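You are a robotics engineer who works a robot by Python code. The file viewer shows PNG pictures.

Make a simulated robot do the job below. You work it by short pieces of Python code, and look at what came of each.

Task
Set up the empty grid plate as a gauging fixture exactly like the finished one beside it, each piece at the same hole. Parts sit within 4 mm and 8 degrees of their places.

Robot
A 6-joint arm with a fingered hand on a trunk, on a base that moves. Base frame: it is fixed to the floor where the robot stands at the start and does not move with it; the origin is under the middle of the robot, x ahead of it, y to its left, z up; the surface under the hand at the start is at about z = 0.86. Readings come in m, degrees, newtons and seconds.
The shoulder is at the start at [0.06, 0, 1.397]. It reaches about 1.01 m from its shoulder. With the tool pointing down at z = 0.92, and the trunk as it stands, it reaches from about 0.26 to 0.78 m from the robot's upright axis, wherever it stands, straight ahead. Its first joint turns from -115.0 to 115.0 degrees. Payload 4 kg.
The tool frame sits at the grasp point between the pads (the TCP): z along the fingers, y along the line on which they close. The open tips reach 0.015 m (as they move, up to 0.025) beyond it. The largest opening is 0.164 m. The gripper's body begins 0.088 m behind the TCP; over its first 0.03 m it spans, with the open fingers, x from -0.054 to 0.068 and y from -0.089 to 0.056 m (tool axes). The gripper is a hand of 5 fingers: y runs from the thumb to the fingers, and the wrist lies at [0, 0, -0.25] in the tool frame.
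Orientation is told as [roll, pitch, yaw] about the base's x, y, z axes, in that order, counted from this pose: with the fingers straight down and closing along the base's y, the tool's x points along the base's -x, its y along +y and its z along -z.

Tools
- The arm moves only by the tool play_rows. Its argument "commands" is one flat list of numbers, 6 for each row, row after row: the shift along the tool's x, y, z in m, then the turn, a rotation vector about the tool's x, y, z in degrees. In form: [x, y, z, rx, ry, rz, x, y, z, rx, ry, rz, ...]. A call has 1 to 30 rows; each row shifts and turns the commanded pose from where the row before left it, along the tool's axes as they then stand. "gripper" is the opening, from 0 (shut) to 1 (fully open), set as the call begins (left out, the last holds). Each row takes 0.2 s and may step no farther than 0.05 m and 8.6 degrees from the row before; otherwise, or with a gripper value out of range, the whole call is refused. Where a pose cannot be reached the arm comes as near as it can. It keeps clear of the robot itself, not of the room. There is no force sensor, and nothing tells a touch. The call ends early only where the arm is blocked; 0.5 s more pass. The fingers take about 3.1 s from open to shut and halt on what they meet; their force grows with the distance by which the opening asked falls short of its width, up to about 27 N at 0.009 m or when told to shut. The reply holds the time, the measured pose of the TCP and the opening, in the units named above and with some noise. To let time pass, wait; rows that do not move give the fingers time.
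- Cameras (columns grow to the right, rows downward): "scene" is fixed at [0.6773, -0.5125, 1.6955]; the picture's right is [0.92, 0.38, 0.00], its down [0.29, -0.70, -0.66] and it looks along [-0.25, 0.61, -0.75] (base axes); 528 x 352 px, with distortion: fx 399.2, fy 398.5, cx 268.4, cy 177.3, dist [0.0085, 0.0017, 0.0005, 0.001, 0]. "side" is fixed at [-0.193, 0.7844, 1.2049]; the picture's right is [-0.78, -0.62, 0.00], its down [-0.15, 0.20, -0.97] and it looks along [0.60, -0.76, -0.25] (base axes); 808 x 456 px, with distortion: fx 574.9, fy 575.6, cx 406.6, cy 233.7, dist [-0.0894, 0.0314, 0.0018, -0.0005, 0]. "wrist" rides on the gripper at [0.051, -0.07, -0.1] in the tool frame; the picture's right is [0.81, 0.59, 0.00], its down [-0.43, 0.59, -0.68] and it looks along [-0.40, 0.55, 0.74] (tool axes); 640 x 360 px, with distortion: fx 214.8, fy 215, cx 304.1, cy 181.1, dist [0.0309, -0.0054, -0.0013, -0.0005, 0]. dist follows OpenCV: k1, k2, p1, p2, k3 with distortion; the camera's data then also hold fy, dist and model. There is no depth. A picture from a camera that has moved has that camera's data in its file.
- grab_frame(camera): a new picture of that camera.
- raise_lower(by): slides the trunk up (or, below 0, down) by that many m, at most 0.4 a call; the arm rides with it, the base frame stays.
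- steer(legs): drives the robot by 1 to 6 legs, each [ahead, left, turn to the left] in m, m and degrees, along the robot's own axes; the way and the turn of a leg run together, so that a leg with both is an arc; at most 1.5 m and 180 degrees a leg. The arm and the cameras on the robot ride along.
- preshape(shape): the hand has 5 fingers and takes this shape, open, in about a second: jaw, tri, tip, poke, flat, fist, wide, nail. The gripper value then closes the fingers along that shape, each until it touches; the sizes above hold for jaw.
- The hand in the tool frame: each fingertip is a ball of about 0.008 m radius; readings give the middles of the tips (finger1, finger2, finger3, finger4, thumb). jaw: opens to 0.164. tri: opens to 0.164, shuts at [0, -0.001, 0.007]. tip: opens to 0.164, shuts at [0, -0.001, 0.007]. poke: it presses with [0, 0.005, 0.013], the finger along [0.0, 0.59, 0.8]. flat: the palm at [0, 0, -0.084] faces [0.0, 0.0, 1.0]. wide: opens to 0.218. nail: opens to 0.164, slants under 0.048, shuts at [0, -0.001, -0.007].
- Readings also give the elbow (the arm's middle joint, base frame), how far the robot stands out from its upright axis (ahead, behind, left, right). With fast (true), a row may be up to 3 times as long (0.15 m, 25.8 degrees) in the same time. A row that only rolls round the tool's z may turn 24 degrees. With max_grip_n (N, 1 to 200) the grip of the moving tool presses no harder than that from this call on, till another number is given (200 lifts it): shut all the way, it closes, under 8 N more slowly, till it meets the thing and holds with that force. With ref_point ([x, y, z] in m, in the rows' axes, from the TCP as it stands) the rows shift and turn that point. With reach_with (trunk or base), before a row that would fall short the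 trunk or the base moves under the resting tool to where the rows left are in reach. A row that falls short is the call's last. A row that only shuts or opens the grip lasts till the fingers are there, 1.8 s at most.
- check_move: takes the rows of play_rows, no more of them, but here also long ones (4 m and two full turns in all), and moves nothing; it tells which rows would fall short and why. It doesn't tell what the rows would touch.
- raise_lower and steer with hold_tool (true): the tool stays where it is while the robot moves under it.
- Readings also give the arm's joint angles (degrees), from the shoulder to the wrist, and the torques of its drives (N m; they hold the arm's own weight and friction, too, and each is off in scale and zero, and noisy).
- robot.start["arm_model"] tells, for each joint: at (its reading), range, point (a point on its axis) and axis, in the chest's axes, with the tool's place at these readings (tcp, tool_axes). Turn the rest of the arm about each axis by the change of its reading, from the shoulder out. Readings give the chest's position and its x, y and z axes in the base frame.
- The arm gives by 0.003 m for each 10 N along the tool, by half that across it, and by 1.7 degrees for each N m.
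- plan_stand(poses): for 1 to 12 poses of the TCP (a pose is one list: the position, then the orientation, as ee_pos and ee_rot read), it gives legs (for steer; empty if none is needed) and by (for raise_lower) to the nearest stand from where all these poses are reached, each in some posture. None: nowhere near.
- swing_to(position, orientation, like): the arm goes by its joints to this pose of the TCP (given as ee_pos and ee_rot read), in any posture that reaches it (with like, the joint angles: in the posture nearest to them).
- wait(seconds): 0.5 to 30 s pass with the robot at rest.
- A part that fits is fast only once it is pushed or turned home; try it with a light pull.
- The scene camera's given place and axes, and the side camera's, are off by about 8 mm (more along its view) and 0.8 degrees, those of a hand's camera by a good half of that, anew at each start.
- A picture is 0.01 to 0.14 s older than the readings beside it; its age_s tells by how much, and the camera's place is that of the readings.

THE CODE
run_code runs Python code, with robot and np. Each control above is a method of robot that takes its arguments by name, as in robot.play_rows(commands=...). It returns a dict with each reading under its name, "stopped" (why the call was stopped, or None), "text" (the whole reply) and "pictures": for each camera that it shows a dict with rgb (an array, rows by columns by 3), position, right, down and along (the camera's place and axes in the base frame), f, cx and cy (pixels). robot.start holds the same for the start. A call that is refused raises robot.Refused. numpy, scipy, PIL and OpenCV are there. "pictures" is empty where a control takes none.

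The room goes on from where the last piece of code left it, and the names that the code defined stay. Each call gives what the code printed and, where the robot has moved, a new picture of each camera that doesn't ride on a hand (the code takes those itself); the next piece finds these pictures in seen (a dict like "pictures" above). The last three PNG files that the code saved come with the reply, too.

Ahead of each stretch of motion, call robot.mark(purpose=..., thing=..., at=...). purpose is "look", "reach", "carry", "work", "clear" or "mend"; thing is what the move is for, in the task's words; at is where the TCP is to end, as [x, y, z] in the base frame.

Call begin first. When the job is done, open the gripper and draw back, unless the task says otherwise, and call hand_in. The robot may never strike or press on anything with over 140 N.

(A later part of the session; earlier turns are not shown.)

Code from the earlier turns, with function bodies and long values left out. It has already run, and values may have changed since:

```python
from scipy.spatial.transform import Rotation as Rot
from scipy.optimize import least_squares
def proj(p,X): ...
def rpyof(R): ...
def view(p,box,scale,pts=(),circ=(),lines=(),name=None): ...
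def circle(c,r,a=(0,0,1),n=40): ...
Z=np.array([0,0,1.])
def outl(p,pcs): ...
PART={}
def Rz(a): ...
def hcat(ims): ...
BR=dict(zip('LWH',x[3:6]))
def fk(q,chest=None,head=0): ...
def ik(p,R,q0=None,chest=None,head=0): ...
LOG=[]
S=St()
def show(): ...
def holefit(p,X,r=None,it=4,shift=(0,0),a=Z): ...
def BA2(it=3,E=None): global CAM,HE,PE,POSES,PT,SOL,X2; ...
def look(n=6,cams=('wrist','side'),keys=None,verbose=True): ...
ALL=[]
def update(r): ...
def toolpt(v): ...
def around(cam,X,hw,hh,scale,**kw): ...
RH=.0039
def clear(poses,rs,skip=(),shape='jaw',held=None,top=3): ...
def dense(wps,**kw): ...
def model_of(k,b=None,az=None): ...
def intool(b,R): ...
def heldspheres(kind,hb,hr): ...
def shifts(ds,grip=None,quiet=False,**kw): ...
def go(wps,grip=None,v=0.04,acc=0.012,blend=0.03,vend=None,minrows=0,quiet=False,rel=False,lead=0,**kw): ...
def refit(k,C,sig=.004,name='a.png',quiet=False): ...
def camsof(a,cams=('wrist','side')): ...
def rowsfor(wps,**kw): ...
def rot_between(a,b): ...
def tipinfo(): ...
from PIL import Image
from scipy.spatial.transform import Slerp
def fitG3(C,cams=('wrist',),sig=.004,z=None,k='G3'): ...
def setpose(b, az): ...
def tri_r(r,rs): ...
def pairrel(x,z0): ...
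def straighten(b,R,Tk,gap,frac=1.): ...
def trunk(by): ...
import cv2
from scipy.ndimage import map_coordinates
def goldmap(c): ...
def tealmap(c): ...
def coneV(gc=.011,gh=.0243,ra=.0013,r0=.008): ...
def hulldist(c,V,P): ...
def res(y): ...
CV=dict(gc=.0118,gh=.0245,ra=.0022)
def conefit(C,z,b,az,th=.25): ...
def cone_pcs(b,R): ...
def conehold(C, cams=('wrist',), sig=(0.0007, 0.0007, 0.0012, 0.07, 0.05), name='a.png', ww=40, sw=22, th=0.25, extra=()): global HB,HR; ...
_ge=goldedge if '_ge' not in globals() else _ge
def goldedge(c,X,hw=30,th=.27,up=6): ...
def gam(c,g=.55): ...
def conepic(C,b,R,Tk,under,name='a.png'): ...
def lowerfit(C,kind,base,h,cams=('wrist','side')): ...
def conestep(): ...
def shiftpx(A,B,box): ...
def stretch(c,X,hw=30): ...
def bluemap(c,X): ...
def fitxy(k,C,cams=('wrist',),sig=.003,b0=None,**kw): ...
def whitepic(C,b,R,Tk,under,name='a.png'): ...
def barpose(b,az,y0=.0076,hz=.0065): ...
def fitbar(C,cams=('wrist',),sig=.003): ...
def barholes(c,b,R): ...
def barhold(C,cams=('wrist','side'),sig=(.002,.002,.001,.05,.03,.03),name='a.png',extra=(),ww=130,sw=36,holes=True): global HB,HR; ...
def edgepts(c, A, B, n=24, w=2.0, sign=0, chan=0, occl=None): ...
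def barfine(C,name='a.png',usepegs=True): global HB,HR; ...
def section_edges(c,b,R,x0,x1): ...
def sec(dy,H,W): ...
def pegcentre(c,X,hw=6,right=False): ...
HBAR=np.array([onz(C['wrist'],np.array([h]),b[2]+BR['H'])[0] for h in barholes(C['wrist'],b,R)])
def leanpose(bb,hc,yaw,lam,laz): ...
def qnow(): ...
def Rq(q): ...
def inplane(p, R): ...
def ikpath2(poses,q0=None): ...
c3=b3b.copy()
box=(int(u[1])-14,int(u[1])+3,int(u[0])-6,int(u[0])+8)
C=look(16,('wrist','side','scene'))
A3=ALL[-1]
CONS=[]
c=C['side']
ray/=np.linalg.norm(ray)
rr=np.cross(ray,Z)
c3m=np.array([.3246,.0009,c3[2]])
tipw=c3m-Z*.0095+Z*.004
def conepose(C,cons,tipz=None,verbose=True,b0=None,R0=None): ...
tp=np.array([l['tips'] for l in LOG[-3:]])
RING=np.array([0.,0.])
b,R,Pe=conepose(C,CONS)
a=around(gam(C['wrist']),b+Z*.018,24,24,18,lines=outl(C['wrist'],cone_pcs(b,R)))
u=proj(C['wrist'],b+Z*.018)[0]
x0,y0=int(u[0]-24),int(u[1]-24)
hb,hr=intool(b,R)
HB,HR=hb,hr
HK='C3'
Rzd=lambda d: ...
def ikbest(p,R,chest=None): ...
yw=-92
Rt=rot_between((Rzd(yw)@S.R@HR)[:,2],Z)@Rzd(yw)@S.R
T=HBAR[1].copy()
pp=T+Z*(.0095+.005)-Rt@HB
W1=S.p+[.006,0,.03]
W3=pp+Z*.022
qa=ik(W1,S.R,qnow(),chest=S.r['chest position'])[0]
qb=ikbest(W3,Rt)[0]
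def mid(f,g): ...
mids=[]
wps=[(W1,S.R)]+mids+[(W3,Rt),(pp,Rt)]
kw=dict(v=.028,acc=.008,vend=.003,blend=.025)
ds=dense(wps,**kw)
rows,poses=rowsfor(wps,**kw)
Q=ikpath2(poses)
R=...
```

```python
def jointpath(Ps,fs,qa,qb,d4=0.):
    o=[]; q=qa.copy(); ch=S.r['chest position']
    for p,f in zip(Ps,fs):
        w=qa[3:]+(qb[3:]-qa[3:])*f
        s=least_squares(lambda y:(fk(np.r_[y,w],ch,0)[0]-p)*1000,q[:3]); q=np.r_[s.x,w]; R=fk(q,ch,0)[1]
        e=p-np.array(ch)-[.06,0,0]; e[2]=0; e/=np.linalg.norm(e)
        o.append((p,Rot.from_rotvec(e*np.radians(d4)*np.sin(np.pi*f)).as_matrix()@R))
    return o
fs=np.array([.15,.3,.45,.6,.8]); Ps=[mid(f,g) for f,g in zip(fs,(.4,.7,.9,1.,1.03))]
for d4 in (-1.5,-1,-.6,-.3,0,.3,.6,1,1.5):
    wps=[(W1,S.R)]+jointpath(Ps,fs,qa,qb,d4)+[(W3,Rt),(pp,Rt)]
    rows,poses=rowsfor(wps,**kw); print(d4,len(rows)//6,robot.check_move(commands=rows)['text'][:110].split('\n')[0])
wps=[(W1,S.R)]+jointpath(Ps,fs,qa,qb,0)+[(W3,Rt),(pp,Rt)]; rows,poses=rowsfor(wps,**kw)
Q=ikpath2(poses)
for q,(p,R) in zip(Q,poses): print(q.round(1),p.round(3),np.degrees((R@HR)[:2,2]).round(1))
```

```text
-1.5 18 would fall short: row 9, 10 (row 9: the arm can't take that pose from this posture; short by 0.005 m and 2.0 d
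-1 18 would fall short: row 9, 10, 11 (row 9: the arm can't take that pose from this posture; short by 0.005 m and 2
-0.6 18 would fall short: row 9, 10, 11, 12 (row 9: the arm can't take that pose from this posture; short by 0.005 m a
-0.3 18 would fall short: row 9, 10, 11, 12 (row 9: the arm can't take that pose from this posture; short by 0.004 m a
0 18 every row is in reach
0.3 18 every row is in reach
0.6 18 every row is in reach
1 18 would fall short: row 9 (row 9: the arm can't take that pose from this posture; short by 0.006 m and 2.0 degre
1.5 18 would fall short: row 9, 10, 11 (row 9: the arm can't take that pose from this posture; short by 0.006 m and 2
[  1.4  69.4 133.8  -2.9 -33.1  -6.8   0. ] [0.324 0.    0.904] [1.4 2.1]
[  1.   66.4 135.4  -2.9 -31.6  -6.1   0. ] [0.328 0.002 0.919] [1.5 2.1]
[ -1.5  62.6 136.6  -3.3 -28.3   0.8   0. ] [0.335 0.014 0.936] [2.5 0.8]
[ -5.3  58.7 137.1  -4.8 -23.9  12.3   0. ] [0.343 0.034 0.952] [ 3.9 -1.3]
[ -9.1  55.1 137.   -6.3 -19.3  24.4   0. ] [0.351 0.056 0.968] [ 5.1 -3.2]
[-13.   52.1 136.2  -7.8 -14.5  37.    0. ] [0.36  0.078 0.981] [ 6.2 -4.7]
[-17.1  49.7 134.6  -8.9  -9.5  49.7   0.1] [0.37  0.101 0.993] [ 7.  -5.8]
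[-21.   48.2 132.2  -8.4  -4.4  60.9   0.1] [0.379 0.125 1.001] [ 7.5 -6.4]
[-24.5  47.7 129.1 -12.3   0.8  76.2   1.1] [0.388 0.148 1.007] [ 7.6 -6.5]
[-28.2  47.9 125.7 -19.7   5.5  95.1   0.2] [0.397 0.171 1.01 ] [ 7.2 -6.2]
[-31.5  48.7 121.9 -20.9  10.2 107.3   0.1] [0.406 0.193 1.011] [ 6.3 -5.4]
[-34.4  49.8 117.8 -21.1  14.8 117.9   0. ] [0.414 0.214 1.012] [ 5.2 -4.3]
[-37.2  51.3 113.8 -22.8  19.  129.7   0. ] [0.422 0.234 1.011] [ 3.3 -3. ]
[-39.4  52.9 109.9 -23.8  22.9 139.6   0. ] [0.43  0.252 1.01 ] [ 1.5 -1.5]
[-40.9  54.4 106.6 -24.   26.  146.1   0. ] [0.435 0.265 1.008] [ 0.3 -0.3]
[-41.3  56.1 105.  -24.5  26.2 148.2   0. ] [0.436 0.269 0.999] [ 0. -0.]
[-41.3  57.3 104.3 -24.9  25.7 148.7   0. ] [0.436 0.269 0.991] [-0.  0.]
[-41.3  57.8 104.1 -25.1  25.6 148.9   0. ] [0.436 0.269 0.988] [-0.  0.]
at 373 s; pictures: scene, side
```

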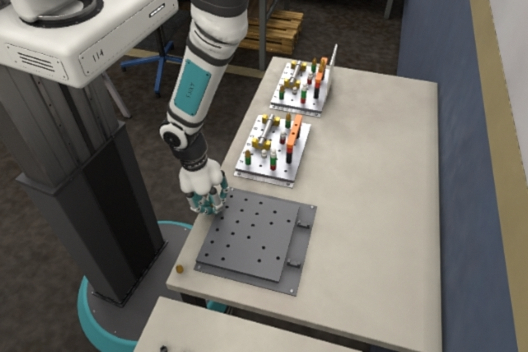

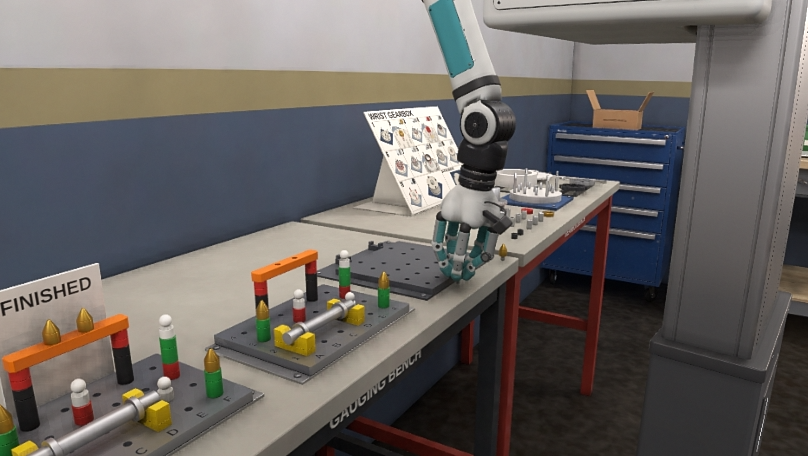

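```python
best=None
for v in (.026,.028,.03,.032,.034,.036):
    kw=dict(v=v,acc=.008,vend=.003,blend=.025); ok=[]
    for d4 in (-.9,-.6,-.3,0,.3,.6,.9,1.2,1.5):
        wps=[(W1,S.R)]+jointpath(Ps,fs,qa,qb,d4)+[(W3,Rt),(pp,Rt)]
        rows,poses=rowsfor(wps,**kw)
        if robot.check_move(commands=rows)['text'].startswith('every row'): ok.append(d4)
    print(v,len(rows)//6,ok)
    if ok and (best is None or len(ok)>best[0]): best=(len(ok),v,float(np.median(ok)))
kw=dict(v=best[1],acc=.008,vend=.003,blend=.025); wps=[(W1,S.R)]+jointpath(Ps,fs,qa,qb,best[2])+[(W3,Rt),(pp,Rt)]
ds=dense(wps,**kw); cl=clear(ds[4:],.015,skip=[HK],held=heldspheres('gold',HB,HR),top=5); print(best,cl); assert cl[0][0]>3
rows,poses=rowsfor(wps,**kw); assert robot.check_move(commands=rows)['text'].startswith('every row')
robot.mark(purpose='carry',thing='brass cone to the bar hole over D4',at=[float(a) for a in pp-Z*.0115])
r=go(wps,**kw); print(r['text'][:300])
C=look(12,('wrist','side','scene')); A4=ALL[-1]; print(shiftpx(A3,A4,box)); tipinfo()
b,R,Pe=conepose(C,CONS); print('tip-hole',((b-R[:,2]*.0095-T)*1000).round(2))
conepic(C,b,R,T,model_of('BAR'),'a.png')
view(C['wrist'],(0,0,640,360),2.5,name='b.png');
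```

```text
0.026 19 [0, 0.3, 0.6, 0.9]
0.028 18 [0, 0.3, 0.6]
0.03 18 [0.3, 0.6, 0.9]
0.032 18 [0.3, 0.6]
0.034 18 [0, 0.3, 0.6]
0.036 19 [0, 0.3, 0.6]
(4, 0.026, 0.44999999999999996) [(4.0, 'BAR', 'held', 71), (8.2, 'tray', 'held', 0), (14.5, 'traybase', 'held', 0), (14.9, 'bench', 'held', 0), (28.5, 'W3', 'held', 42)]
t 377.6 stopped None | p [0.437  0.2683 0.9848] rpy [  11.5     2.11 -174.15] | ee [0.4371, 0.2688, 0.9837] [11.5, 2.1, -174.1] | cmd-p [-0.1  2.9  2.2] gap 0.0087
   tips r [12.5 13.8 13.5 12.6 11.9] z [6.2 7.  6.4 6.  6.7] q [-41.1, 57.7, 0.0, 104.5, -25.9, 24.8, 149.6] tq [0.17, -28.55, 0.33, -5.19, -0.38, 0.45, 0.0] chest [0.0019, 0.0032, 1.4485]
clock: 377.6
ee_pos: [0.4371, 0.2688, 0.9837]
ee_rot: [11.5, 2.1, -174.1]
finger_gap: 0.0087
shape: jaw
fingertips: [[0.0118, -0.0042, 0.0062], [0.0077, 0.0115, 0.007], [-0.0079, 0.011, 0.0064], [-0.0118, -0.0044, 0.006], [-0.0004, -0.0119, 0.0067]]
joint angles: [-41.1, 57.7, 0.0, 104.5, -25.9, 24.
holes 7 / 7 corr [0.5 0.4 0.9 0.3 0.1 1.5] sd [0.19 0.09 0.22] -> p [0.4375 0.2687 0.9857] [  11.48    2.11 -174.06] cmd-p [-0.6  2.5  1.3]
(array([-1.125, -2.125]), np.float32(0.6047324))
r [12.5 13.8 13.5 12.6 11.9] daz [-2.  2. -0.  2. -2.] sep34 15.9 mid [-9.8  3.3  6.2]
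cone fit [ 0.29 -0.07 -0.24] tilt [-3.1 -2.7] dil -0.97 n 40 sd [0.24 0.36 0.35] [1.6 1.9] cost 10.8 tip in tool [ 1.02 -4.68 28.95]
tip-hole [2.86 0.99 2.94]
at 378 s; pictures: scene, side, a.png, b.png
```

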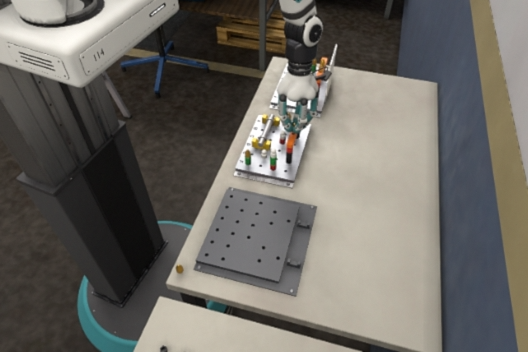

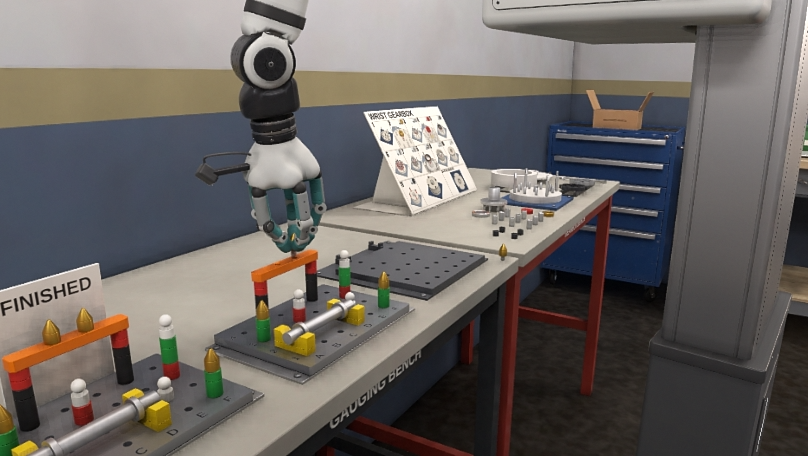

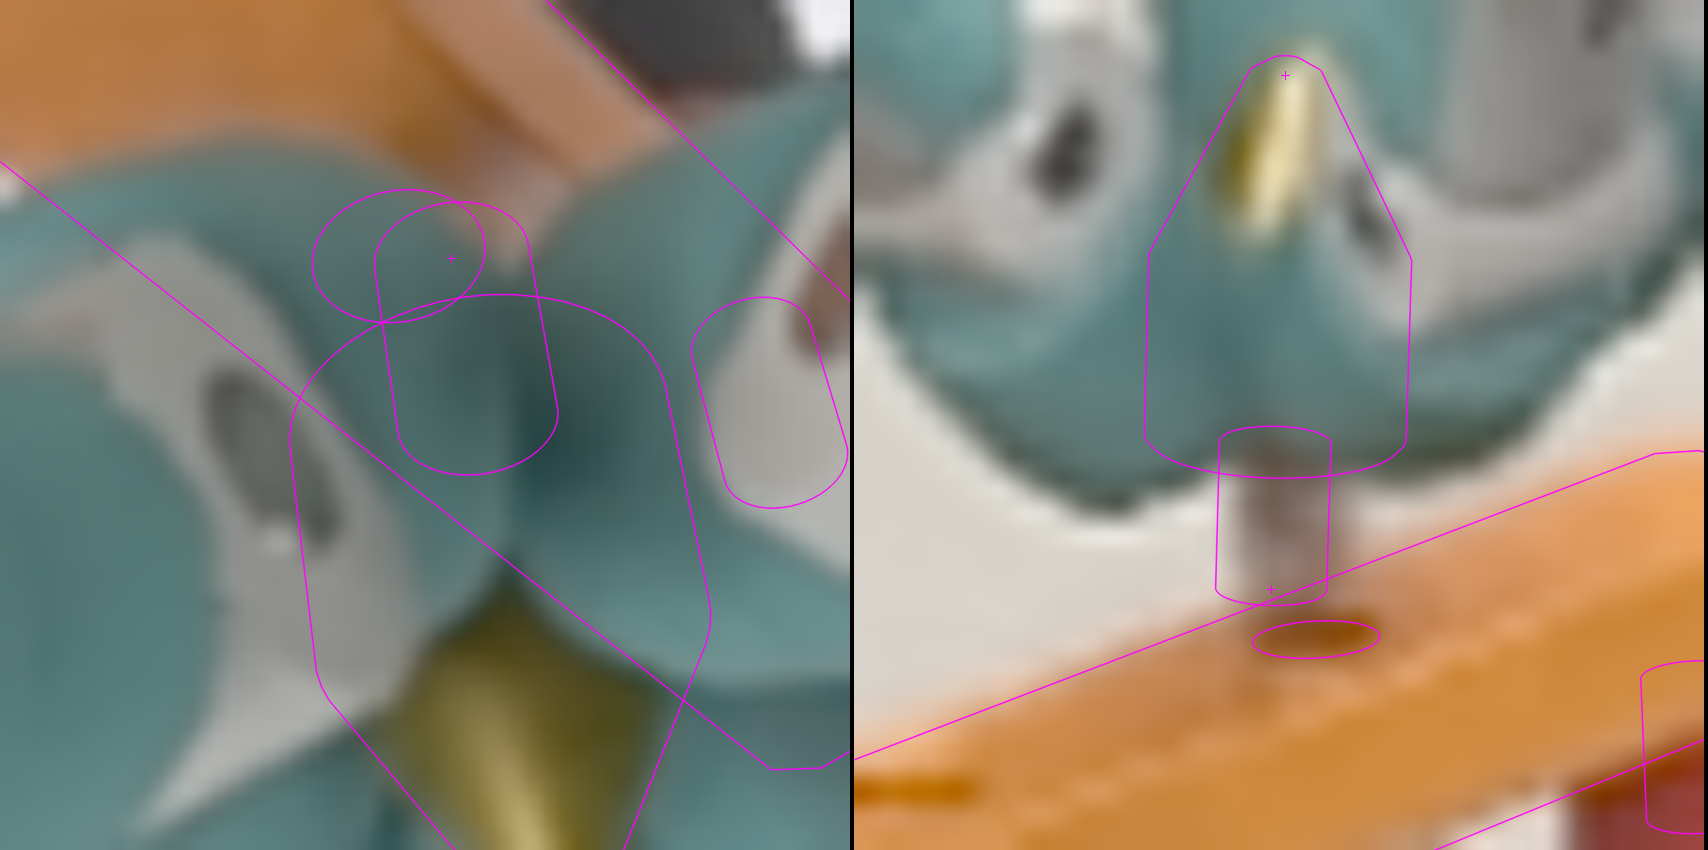

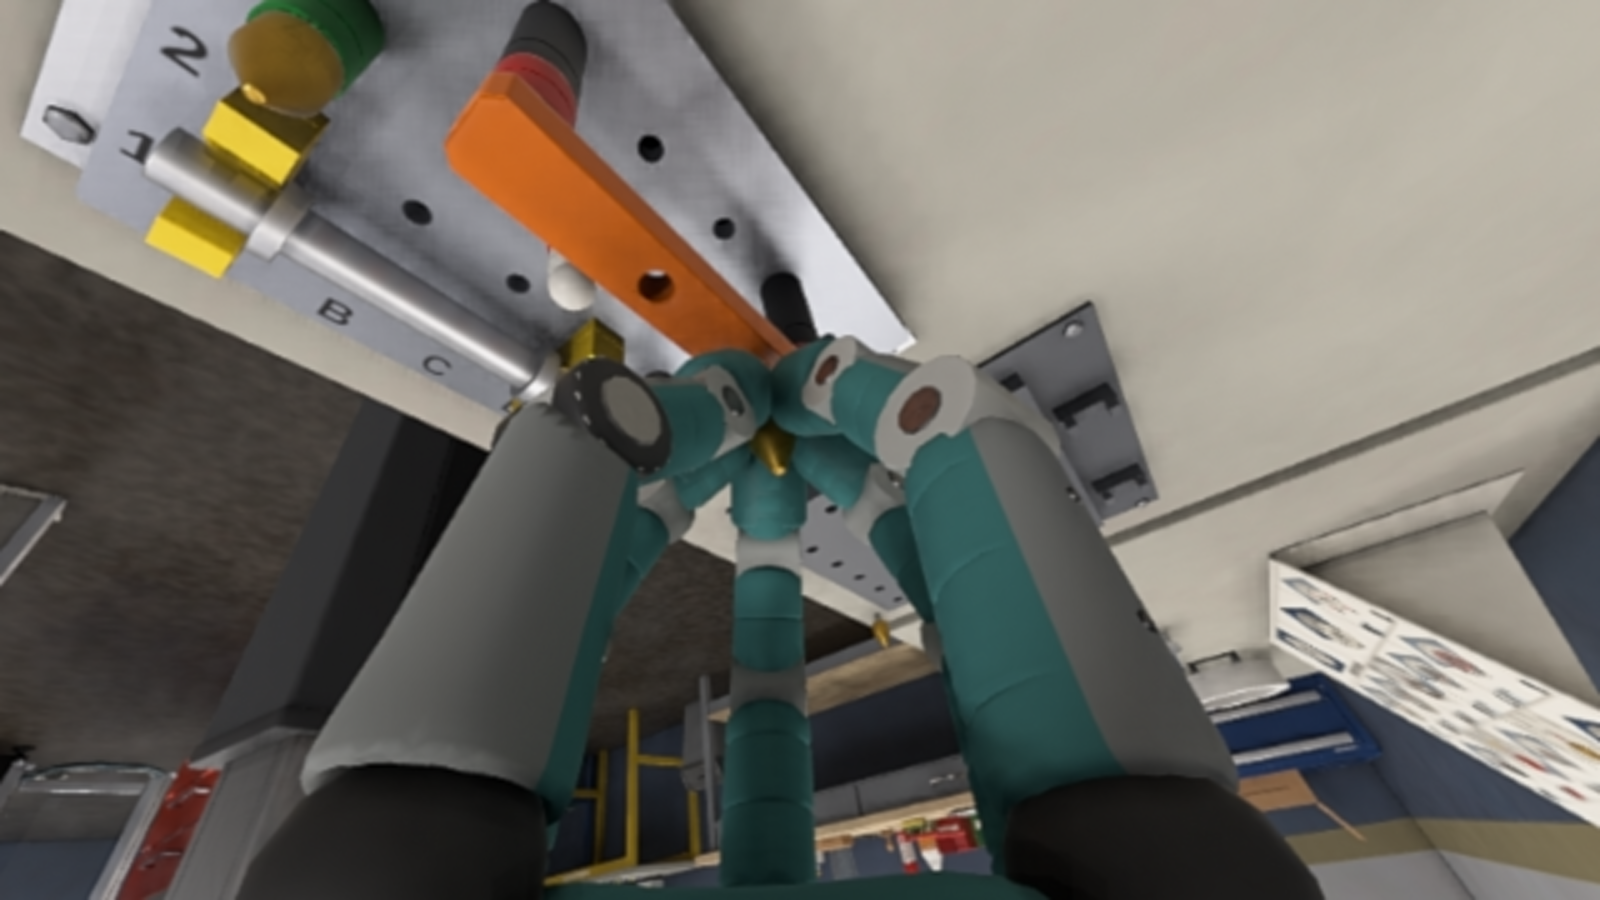

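```python
b,R=toolpt(HB),S.R@HR; print('tip-hole (as measured at the pick)',((b-R[:,2]*.0095-T)*1000).round(2))
C3_=camsof(A3); 
def crop(a,box,s): 
    return view(gam(a['pics']['wrist']),box,s)
bx=(290,162,330,198)
Image.fromarray(hcat([crop(A3,bx,20),crop(A4,bx,20)])).save('a.png')
c=C['side']; X=T+Z*.014
Image.fromarray(hcat([around(c,X,18,18,24),around(c,X,18,18,24,lines=outl(c,cone_pcs(b,R))+[circle(T,RH)])])).save('b.png')
q=proj(c,b-R[:,2]*.005)[0]; print(q,proj(c,T),proj(c,b-R[:,2]*.0095))
im=np.asarray(c['rgb'])
print('   ',np.arange(int(q[0])-6,int(q[0])+9))
for y in range(int(q[1])-4,int(q[1])+10): print(y,im[y,int(q[0])-6:int(q[0])+9].mean(1).round(0).astype(int))
print('hole C4 seen',barholes(C['wrist'],PART['BAR']['b'],Rz(PART['BAR']['az'])),proj(C['wrist'],HBAR))
```

```text
tip-hole (as measured at the pick) [1.49 0.11 3.12]
[293.12058625 252.41905997] [[294.07251133 257.58430805]] [[293.24511628 255.36760874]]
    [287 288 289 290 291 292 293 294 295 296 297 298 299 300 301]
248 [58 56 53 47 42 47 55 56 54 51 48 45 44 46 48]
249 [56 55 50 42 39 38 48 52 49 46 43 39 35 33 31]
250 [54 49 42 54 44 33 36 40 43 40 34 32 31 35 48]
251 [ 46  44  75 136  76  45  47  51  68  81  71  69  89 122 136]
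252 [122 160 194 167  77  47  54  71  87 131 161 158 156 157 146]
253 [189 185 187 162  90  58  55  66  80 125 152 144 137 126 123]
254 [180 179 181 164  99  75  71  66  76 111 119 116 118 114 111]
255 [175 175 178 172 114  77  72  65  75  94  99 100 104 109 108]
256 [170 176 170 147  98  67  56  55  75  83  93  94  94 104 101]
257 [155 145 113 102  73  50  39  36  38  43  73  88  90  99 101]
258 [110  99  88  88  77  52  50  50  50  64  83  89 113 113 113]
259 [ 95  93  90  89  78  78  90  93  96  90 100 121 108  92  94]
260 [ 90  87  85  85  74  76  94 101 114 109 101  96  94  93  95]
261 [ 86  82  81  87  86  87 104 106  96  92  92  93  94  93  93]
hole C4 seen [array([262.00336735, 114.74750932]), None] [[262.58232729 114.06944307]
 [300.83636054 146.85807116]]
at 378 s; pictures: a.png, b.png
```

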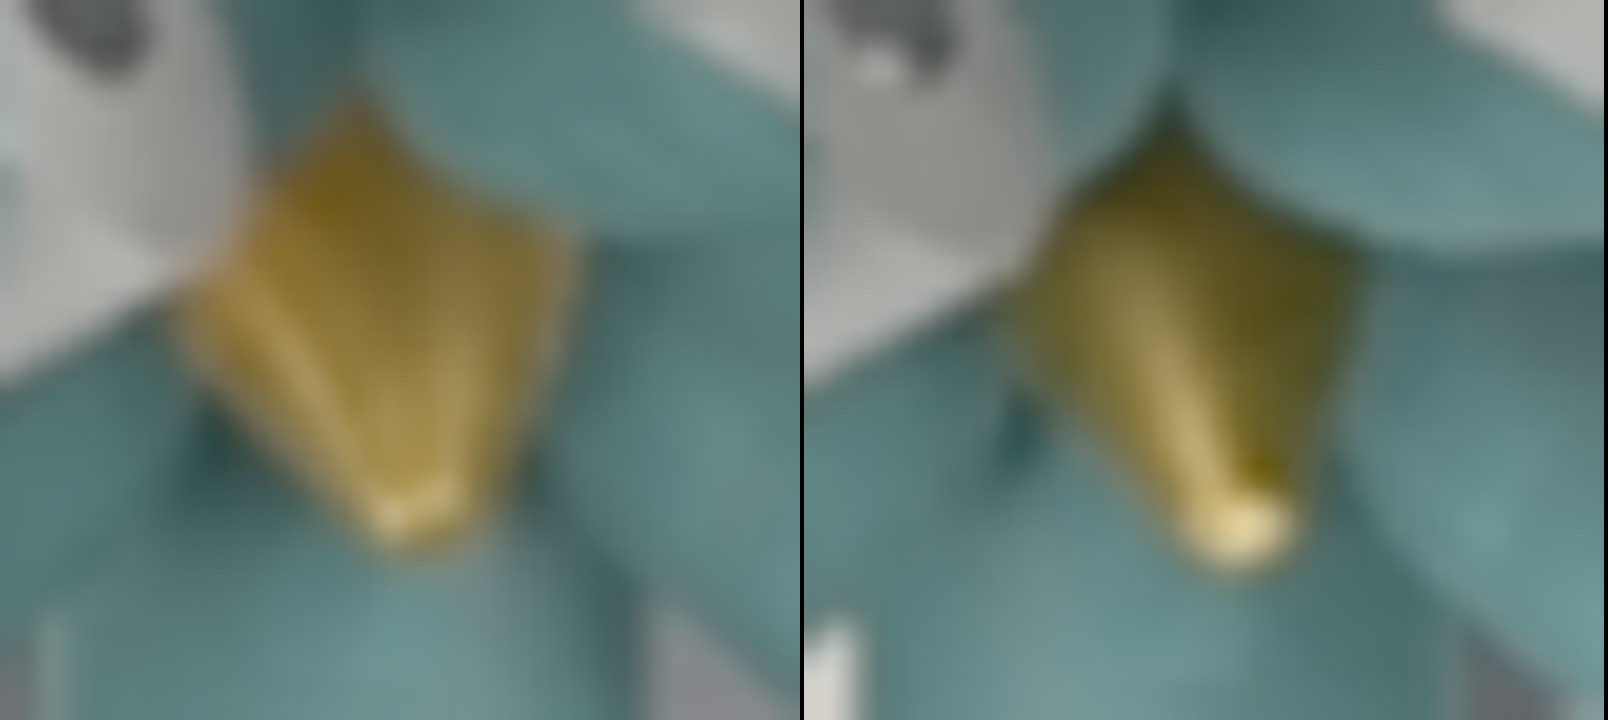

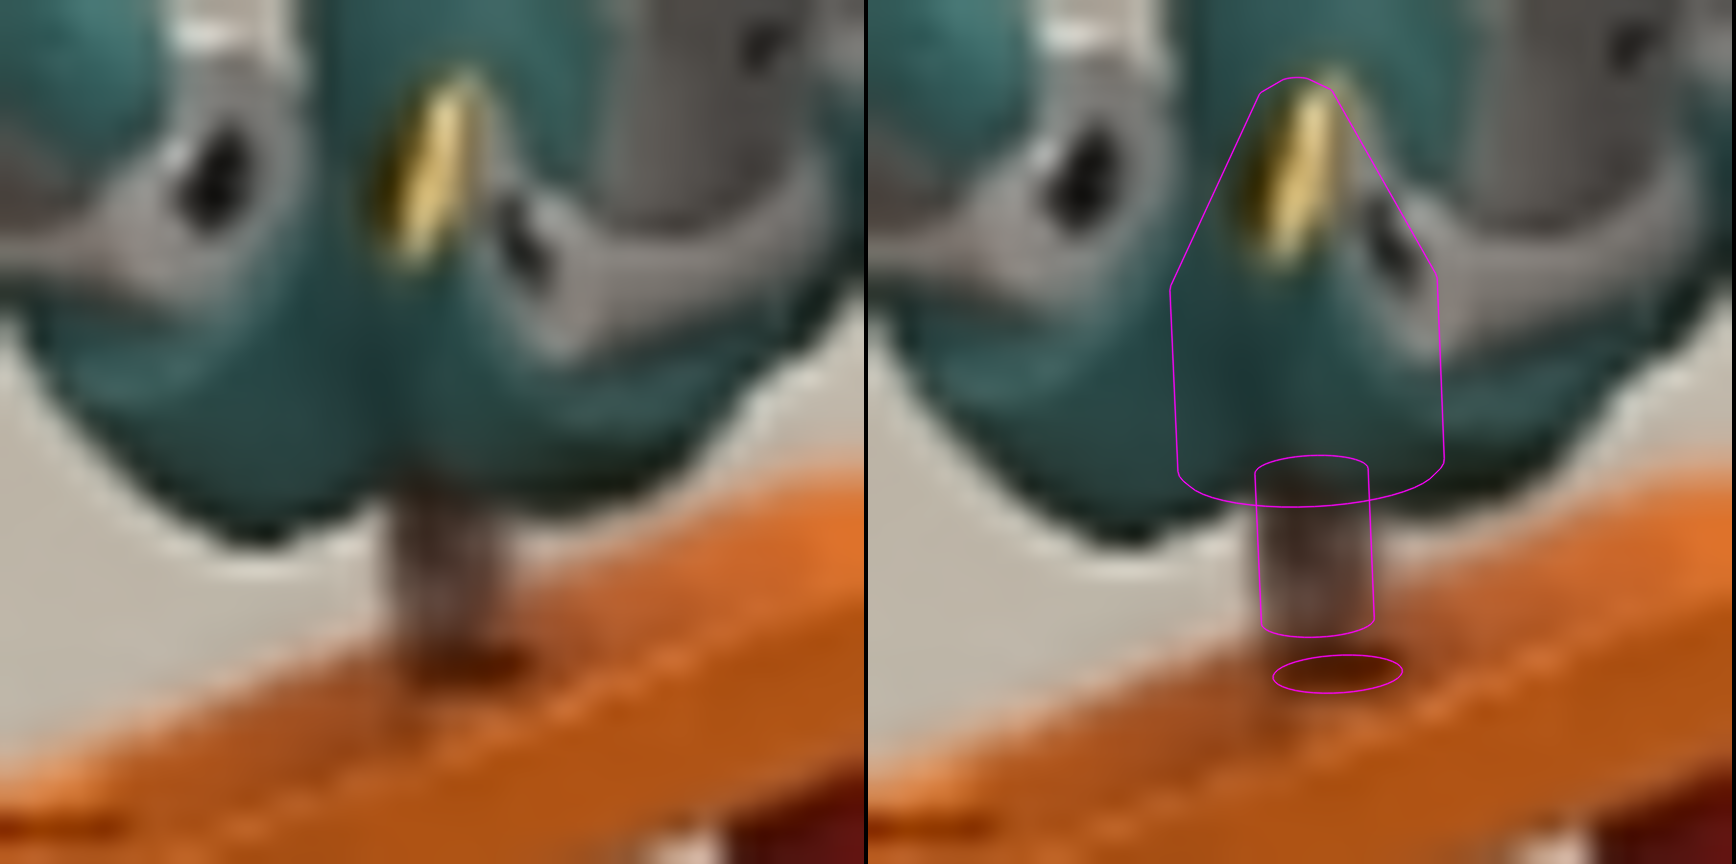

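```python
c=C['wrist']
x,inf=refit('BAR',{'wrist':c},sig=.002,name=None)
Rb=Rz(x[3]); print([ (x[:3]+Rb@[s*.018,0,BR['H']]).round(4) for s in (1,-1)],HBAR.round(4),inf['dil'])
Image.fromarray(hcat([around(gam(c),HBAR[0],14,14,28,lines=[circle(HBAR[0],.004)]),around(c,HBAR[0],70,70,5.6,lines=outl(c,model_of('BAR',x[:3],x[3]))+[circle(HBAR[0],.004),circle(HBAR[1],.004)])])).save('a.png')
hf=holefit(c,HBAR[0],.004); print(hf)
def backz(c,uv,z):
    s=least_squares(lambda y:proj(c,np.r_[y,z])[0]-uv,[.43,.3],x_scale=.001); return np.r_[s.x,z]
print(((backz(c,hf[0],HBAR[0][2])-HBAR[0])*1000).round(2))
for k,uv in ALL[-1]['holes'].items(): print(k,(uv-proj(c,PT[k])[0]).round(2))
```

```text
BAR moved by [-0.7   0.08  0.14] -0.3 [388] 0.1 sd [0.14 0.06] in tool [ -3.9 -24.7  39.9]
[array([0.431 , 0.3025, 0.9532]), array([0.436 , 0.2669, 0.9532])] [[0.4316 0.3025 0.9535]
 [0.4369 0.2668 0.9535]] [0.12968367]
(array([262.00944914, 114.75533686]), np.float64(-0.003481560915644522), np.float64(0.24533557880859314), np.float64(5.805625262610334))
[-0.56 -0.17  0.  ]
PB2 [ 0.   -0.03]
PC2 [ 0.02 -0.01]
PC4 [0.03 0.09]
PD4 [-0.06 -0.05]
T1 [ 0.02 -0.03]
T2 [-0.01  0.04]
T6 [-0.03 -0.01]
at 378 s; pictures: a.png
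```

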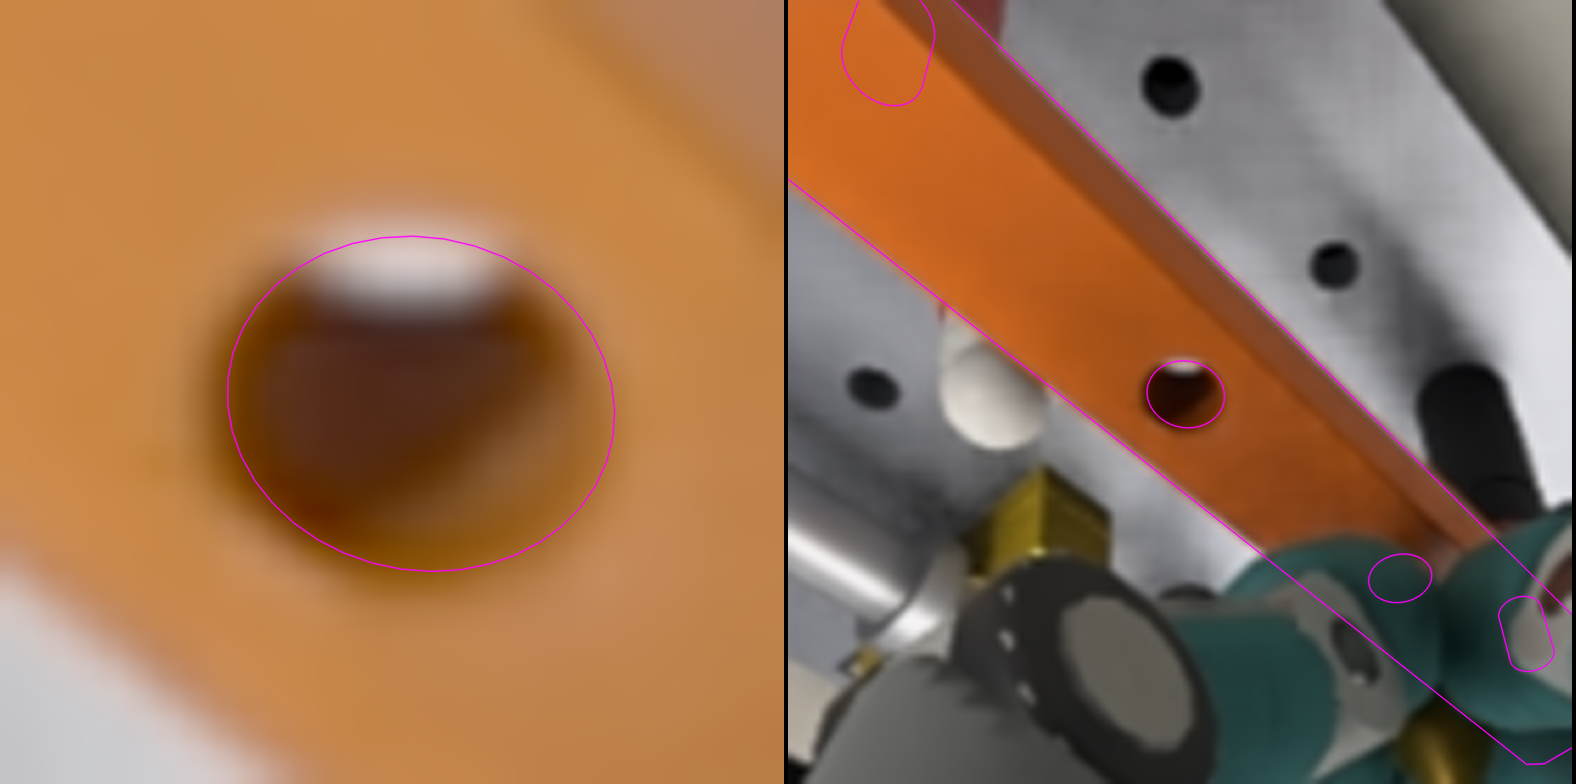

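```python
T=np.array([.4365,.2668,.9535]); tip=toolpt(HB)-S.R@HR[:,2]*.0095; d=T-tip; d[2]=-.0005; print((d*1000).round(2))
shifts([d])
def conestate(name='a.png',ref=None):
    global C
    C=look(12,('wrist','side')); b,R=toolpt(HB),S.R@HR; tip=b-R[:,2]*.0095
    print('tip-hole',((tip-T)*1000).round(2),'tilt',np.degrees(R[:2,2]).round(1))
    if ref is not None: print('apex shift',shiftpx(ref,ALL[-1],box))
    c=C['side']; X=T+Z*.011
    Image.fromarray(hcat([around(c,X,16,16,20),around(c,X,16,16,20,lines=outl(c,cone_pcs(b,R))+[circle(T,RH)]),crop(ALL[-1],(290,160,330,200),16)])).save(name)
    q=proj(c,b-R[:,2]*.005)[0]; print('peg px',q.round(2),'hole px',proj(c,T).round(2))
    im=np.asarray(c['rgb']); print('   ',np.arange(int(q[0])-6,int(q[0])+9))
    for y in range(int(q[1])-2,int(q[1])+8): print(y,im[y,int(q[0])-6:int(q[0])+9].mean(1).round(0).astype(int))
    return b,R,tip
box=(176,194,303,316)
b,R,tip=conestate(ref=A4)
```

```text
[-1.84 -0.11 -0.5 ]
t 378.0 stopped None | p [0.4344 0.2681 0.986 ] rpy [  11.49    2.13 -174.14] | ee [0.4344, 0.2684, 0.9854] [11.5, 2.1, -174.1] | cmd-p [0.7 3.1 0.5] gap 0.0087
   tips r [12.5 13.8 13.5 12.6 11.9] z [6.2 7.  6.4 6.  6.7] q [-41.2, 57.5, 0.0, 104.9, -26.0, 24.6, 149.8] tq [-0.29, -28.48, -0.27, -4.75, -0.48, 0.27, 0.08] chest [0.0018, 0.0031, 1.4485]
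holes 6 / 6 corr [ 1.4  0.4  0.5 -0.   0.4  0.3] sd [0.2  0.09 0.23] -> p [0.4358 0.2684 0.9865] [  11.49    2.11 -174.12] cmd-p [-0.7  2.7 -0. ]
tip-hole [ 0.16 -0.21  3.98] tilt [-0.2 -0.2]
apex shift (array([0., 0.]), np.float32(0.9997341))
peg px [294.02 252.05] hole px [[294.23 257.66]]
    [288 289 290 291 292 293 294 295 296 297 298 299 300 301 302]
250 [49 42 47 42 32 36 40 45 44 41 34 34 36 43 84]
251 [ 43  65 137  96  43  45  46  67 107 103  71  88 120 134 144]
252 [155 187 185 103  50  53  63  88 130 172 160 153 155 145 134]
253 [182 181 178 108  55  57  69  82 117 148 142 133 122 120 118]
254 [175 176 178 112  66  75  74  80 104 117 113 110 110 109 108]
255 [171 171 176 129  78  74  72  80  93 100 100 103 108 107 104]
256 [174 169 157 124  80  57  58  77  83  95  96  97 104 102 102]
257 [146 114 109  87  54  39  38  41  44  74  90  93  99 101 117]
258 [ 98  90  91  87  54  50  51  50  64  83  91 114 111 110  96]
259 [ 92  90  89  88  84  90  93  96  90 100 120 107  90  92  93]
at 378 s; pictures: scene, side, a.png
```

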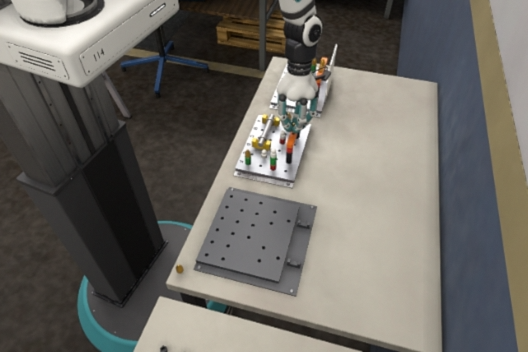

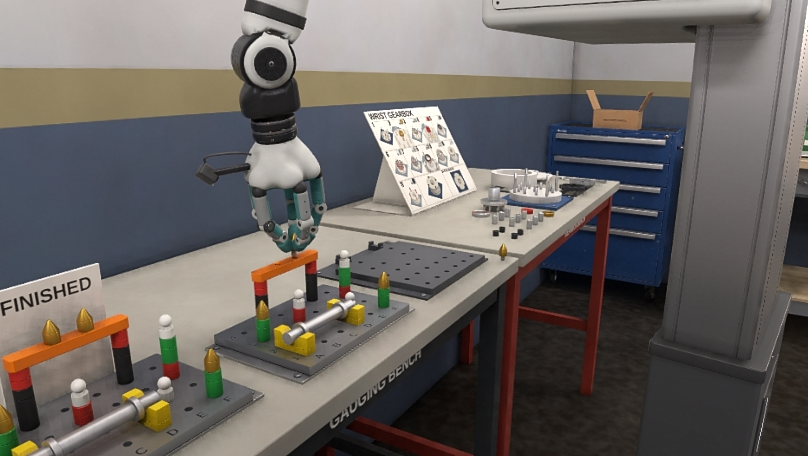

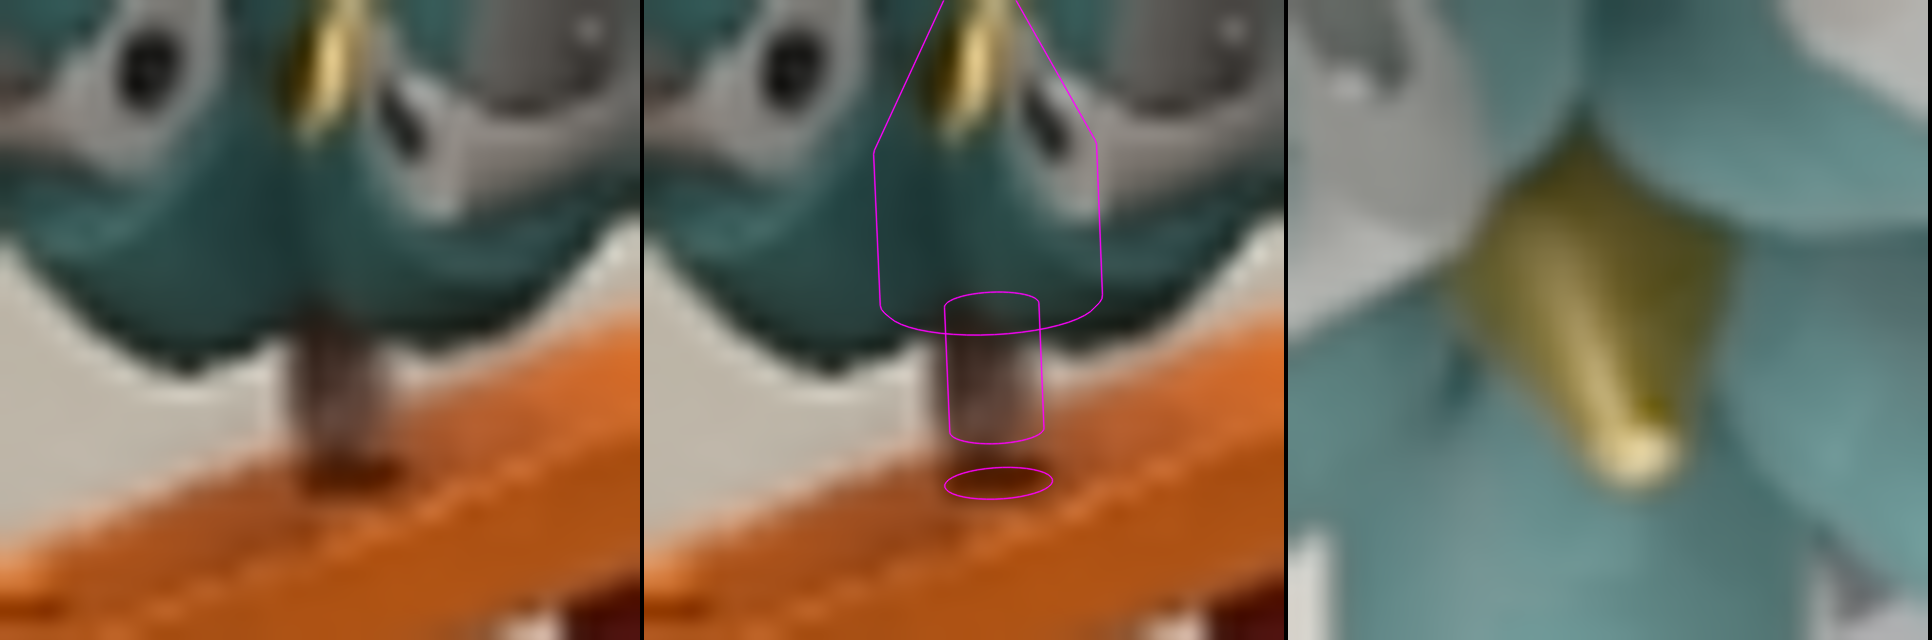

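```python
def shiftcam(A,B,box,cam='side',m=4):
    y0,y1,x0,x1=box; a=np.asarray(A['pics'][cam]['rgb'],np.float32).mean(2); b_=np.asarray(B['pics'][cam]['rgb'],np.float32).mean(2)
    yy,xx=np.mgrid[y0:y1,x0:x1]; a=cv2.GaussianBlur(a,(0,0),.7); b_=cv2.GaussianBlur(b_,(0,0),.7)
    s=least_squares(lambda d:(map_coordinates(b_,[yy+d[1],xx+d[0]],order=3)*d[2]-a[y0:y1,x0:x1]).ravel(),[0.01,0.01,1.]); return s.x[:2].round(2)
A5=ALL[-1]
for bx_ in ((225,250,272,318),(190,225,255,325),(150,185,250,318),(251,255,288,299)): print(bx_,shiftcam(A4,A5,bx_))
c=C['side']; f=lambda a,v:proj(c,a['pose'][0]+a['pose'][1]@v)[0]
print(f(A5,HB)-f(A4,HB))
g=lambda a,v:proj(c,a['meas'][0]+a['meas'][1]@v)[0]
print(g(A5,HB)-g(A4,HB))
c=C['wrist']; hf=holefit(c,HBAR[0],.004); print(hf and ((backz(c,hf[0],HBAR[0][2])-HBAR[0])*1000).round(2))
x,inf=refit('BAR',{'wrist':c},sig=.002,name=None)
```

```text
(225, 250, 272, 318) [ 0.4 -0. ]
(190, 225, 255, 325) [ 0.39 -0.07]
(150, 185, 250, 318) [ 0.28 -0.02]
(251, 255, 288, 299) [ 0.12 -0.  ]
[ 0.90310573 -0.37324893]
[ 1.29854402 -0.52597311]
[-0.52 -0.21  0.  ]
BAR moved by [-0.65  0.04  0.13] -0.3 [397] 0.09 sd [0.13 0.05] in tool [ -2.2 -25.   40.8]
at 378 s; pictures: none, as the robot has not moved
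```

```python
print({c:A5['pics'][c].get('age_s') for c in A5['pics']},{c:A4['pics'][c].get('age_s') for c in A4['pics']})
r=robot.wait(seconds=.5); update(r); show()
b,R,tip=conestate(ref=A4); A6=ALL[-1]
for bx_ in ((225,250,272,318),(190,225,255,325)): print(bx_,shiftcam(A4,A6,bx_))
c=C['side']; print(f(A6,HB)-f(A4,HB),g(A6,HB)-g(A4,HB))
```

```text
{'wrist': 0.043, 'side': 0.1} {'wrist': 0.052, 'side': 0.109, 'scene': 0.101}
t 378.5 stopped None | p [0.4345 0.2682 0.986 ] rpy [  11.49    2.13 -174.13] | ee [0.4345, 0.2685, 0.9854] [11.5, 2.1, -174.1] | cmd-p [0.6 3.  0.5] gap 0.0087
   tips r [12.5 13.8 13.5 12.6 11.9] z [6.2 7.  6.4 6.  6.7] q [-41.2, 57.5, 0.0, 104.9, -26.0, 24.6, 149.8] tq [0.02, -27.7, -0.16, -5.1, -0.42, 0.39, 0.03] chest [0.0019, 0.0032, 1.4485]
holes 6 / 6 corr [ 1.4  0.4  0.5 -0.   0.4  0.4] sd [0.2  0.1  0.23] -> p [0.4359 0.2686 0.9866] [  11.49    2.1  -174.11] cmd-p [-0.8  2.6 -0. ]
tip-hole [ 0.22 -0.09  3.99] tilt [-0.2 -0.2]
apex shift (array([0., 0.]), np.float32(0.9994672))
peg px [293.93 252.05] hole px [[294.23 257.66]]
    [287 288 289 290 291 292 293 294 295 296 297 298 299 300 301]
250 [52 47 40 46 47 42 42 46 45 46 46 37 37 40 40]
251 [ 43  41  64 142 111  47  43  46  60 102 129  89  92 125 139]
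252 [121 153 184 189 120  58  51  60  80 115 160 164 158 159 149]
253 [184 181 179 182 121  67  57  68  78 107 148 145 132 121 123]
254 [179 174 174 180 135  78  74  75  80  94 111 110 106 105 105]
255 [175 170 170 174 160  93  73  72  79  87  96  98 100 104 103]
256 [170 173 168 156 132  84  60  61  74  80  92  94  95 102  99]
257 [153 144 111 105  85  54  41  40  41  44  72  88  90  97  99]
258 [106  98  90  88  85  53  48  48  46  60  81  89 112 110 110]
259 [ 94  91  91  89  85  81  78  77  83  83  97 119 106  90  92]
(225, 250, 272, 318) [ 0.61 -0.12]
(190, 225, 255, 325) [ 0.64 -0.19]
[ 0.81087867 -0.36939598] [ 1.19969826 -0.52253278]
at 379 s; pictures: scene, side, a.png
```

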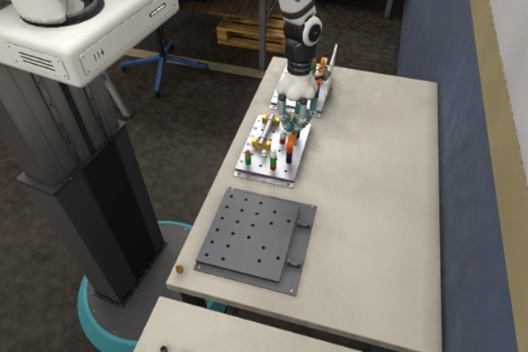

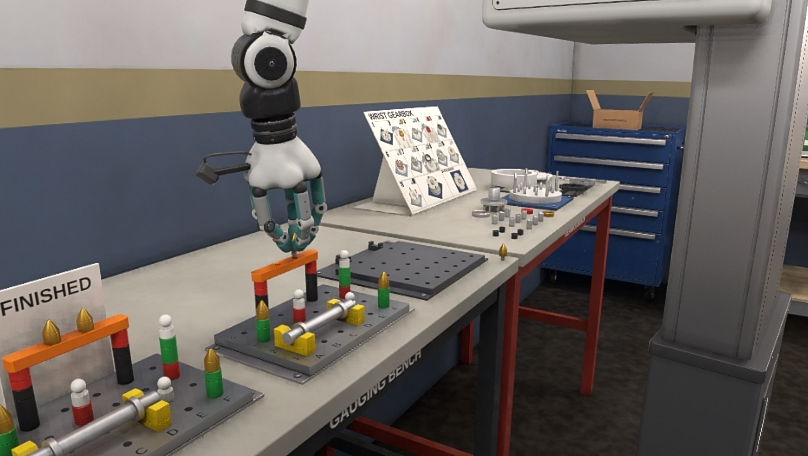

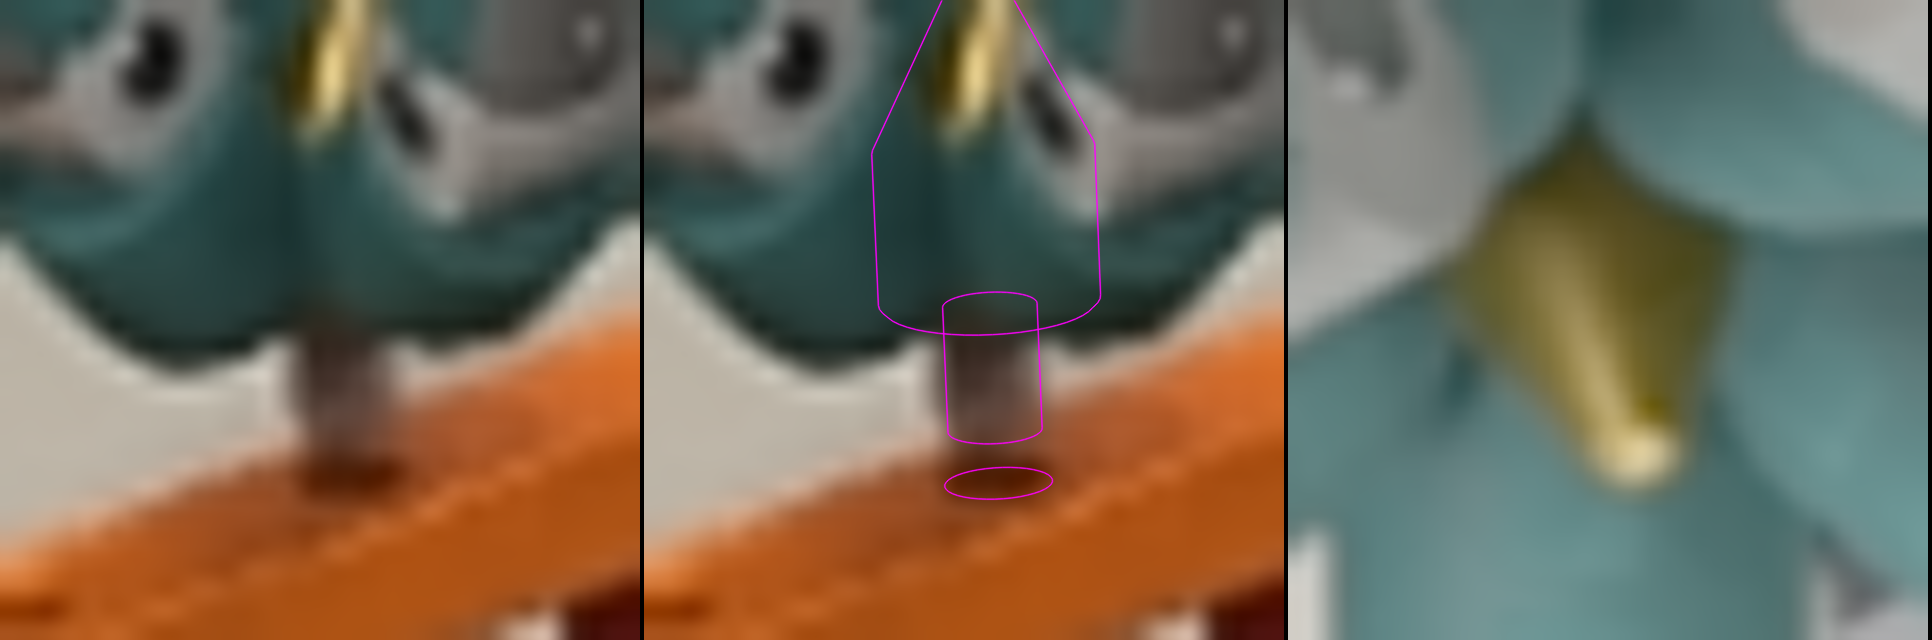

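```python
robot.mark(purpose='carry',thing='brass cone into the bar hole over D4',at=[float(a) for a in S.p-Z*.0105])
shifts([[-.0003,-.0003,0]],quiet=True)
trunk(-.006)
b,R,tip=conestate(ref=A4)
x,inf=refit('BAR',{'wrist':C['wrist']},sig=.002,name=None)
```

```text
t 379.8 stopped None | p [0.4333 0.2689 0.9796] rpy [  11.48    2.11 -174.09] | ee [0.4336, 0.2691, 0.9789] [11.5, 2.1, -174.0] | cmd-p [1.5 2.  0.9] gap 0.0087
   tips r [12.5 13.8 13.5 12.6 11.9] z [6.2 7.  6.4 6.  6.7] q [-41.3, 57.6, 0.0, 104.9, -26.1, 24.5, 150.0] tq [0.88, -27.45, 0.09, -5.44, -0.43, 0.36, -0.03] chest [0.0012, 0.0045, 1.4424]
holes 7 / 7 corr [ 1.4 -0.   0.6 -0.2  0.4  0.4] sd [0.19 0.09 0.2 ] -> p [0.4347 0.2689 0.9802] [  11.49    2.09 -174.07] cmd-p [0.1 2.  0.3]
tip-hole [-0.98  0.21 -2.37] tilt [-0.2 -0.2]
apex shift (array([0., 0.]), np.float32(0.9988748))
peg px [294.51 256.42] hole px [[294.23 257.66]]
    [288 289 290 291 292 293 294 295 296 297 298 299 300 301 302]
254 [54 50 46 51 41 26 30 38 40 40 37 36 36 38 42]
255 [46 43 56 94 56 34 35 35 39 42 38 37 42 50 60]
256 [ 57  75  94 101  51  34  37  37  43  48  45  45  54  65  70]
257 [85 85 90 82 48 32 34 35 37 40 42 42 47 67 92]
258 [ 79  78  74  71  51  41  33  39  37  37  38  41  84 101  97]
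259 [ 75  79  74  74  61  57  55  52  52  73  92 104  89  88  88]
260 [73 75 70 64 55 62 62 68 92 97 86 85 84 87 89]
261 [71 69 62 67 74 87 86 89 84 84 85 85 86 88 90]
262 [73 85 83 84 90 84 80 81 84 86 86 86 87 89 90]
263 [97 91 87 82 81 82 82 83 86 86 87 88 89 91 91]
BAR moved by [-1.17  0.02  0.08] -0.7 [374] 0.11 sd [0.13 0.06] in tool [ -1.4 -23.3  34.7]
at 380 s; pictures: scene, side, a.png
```

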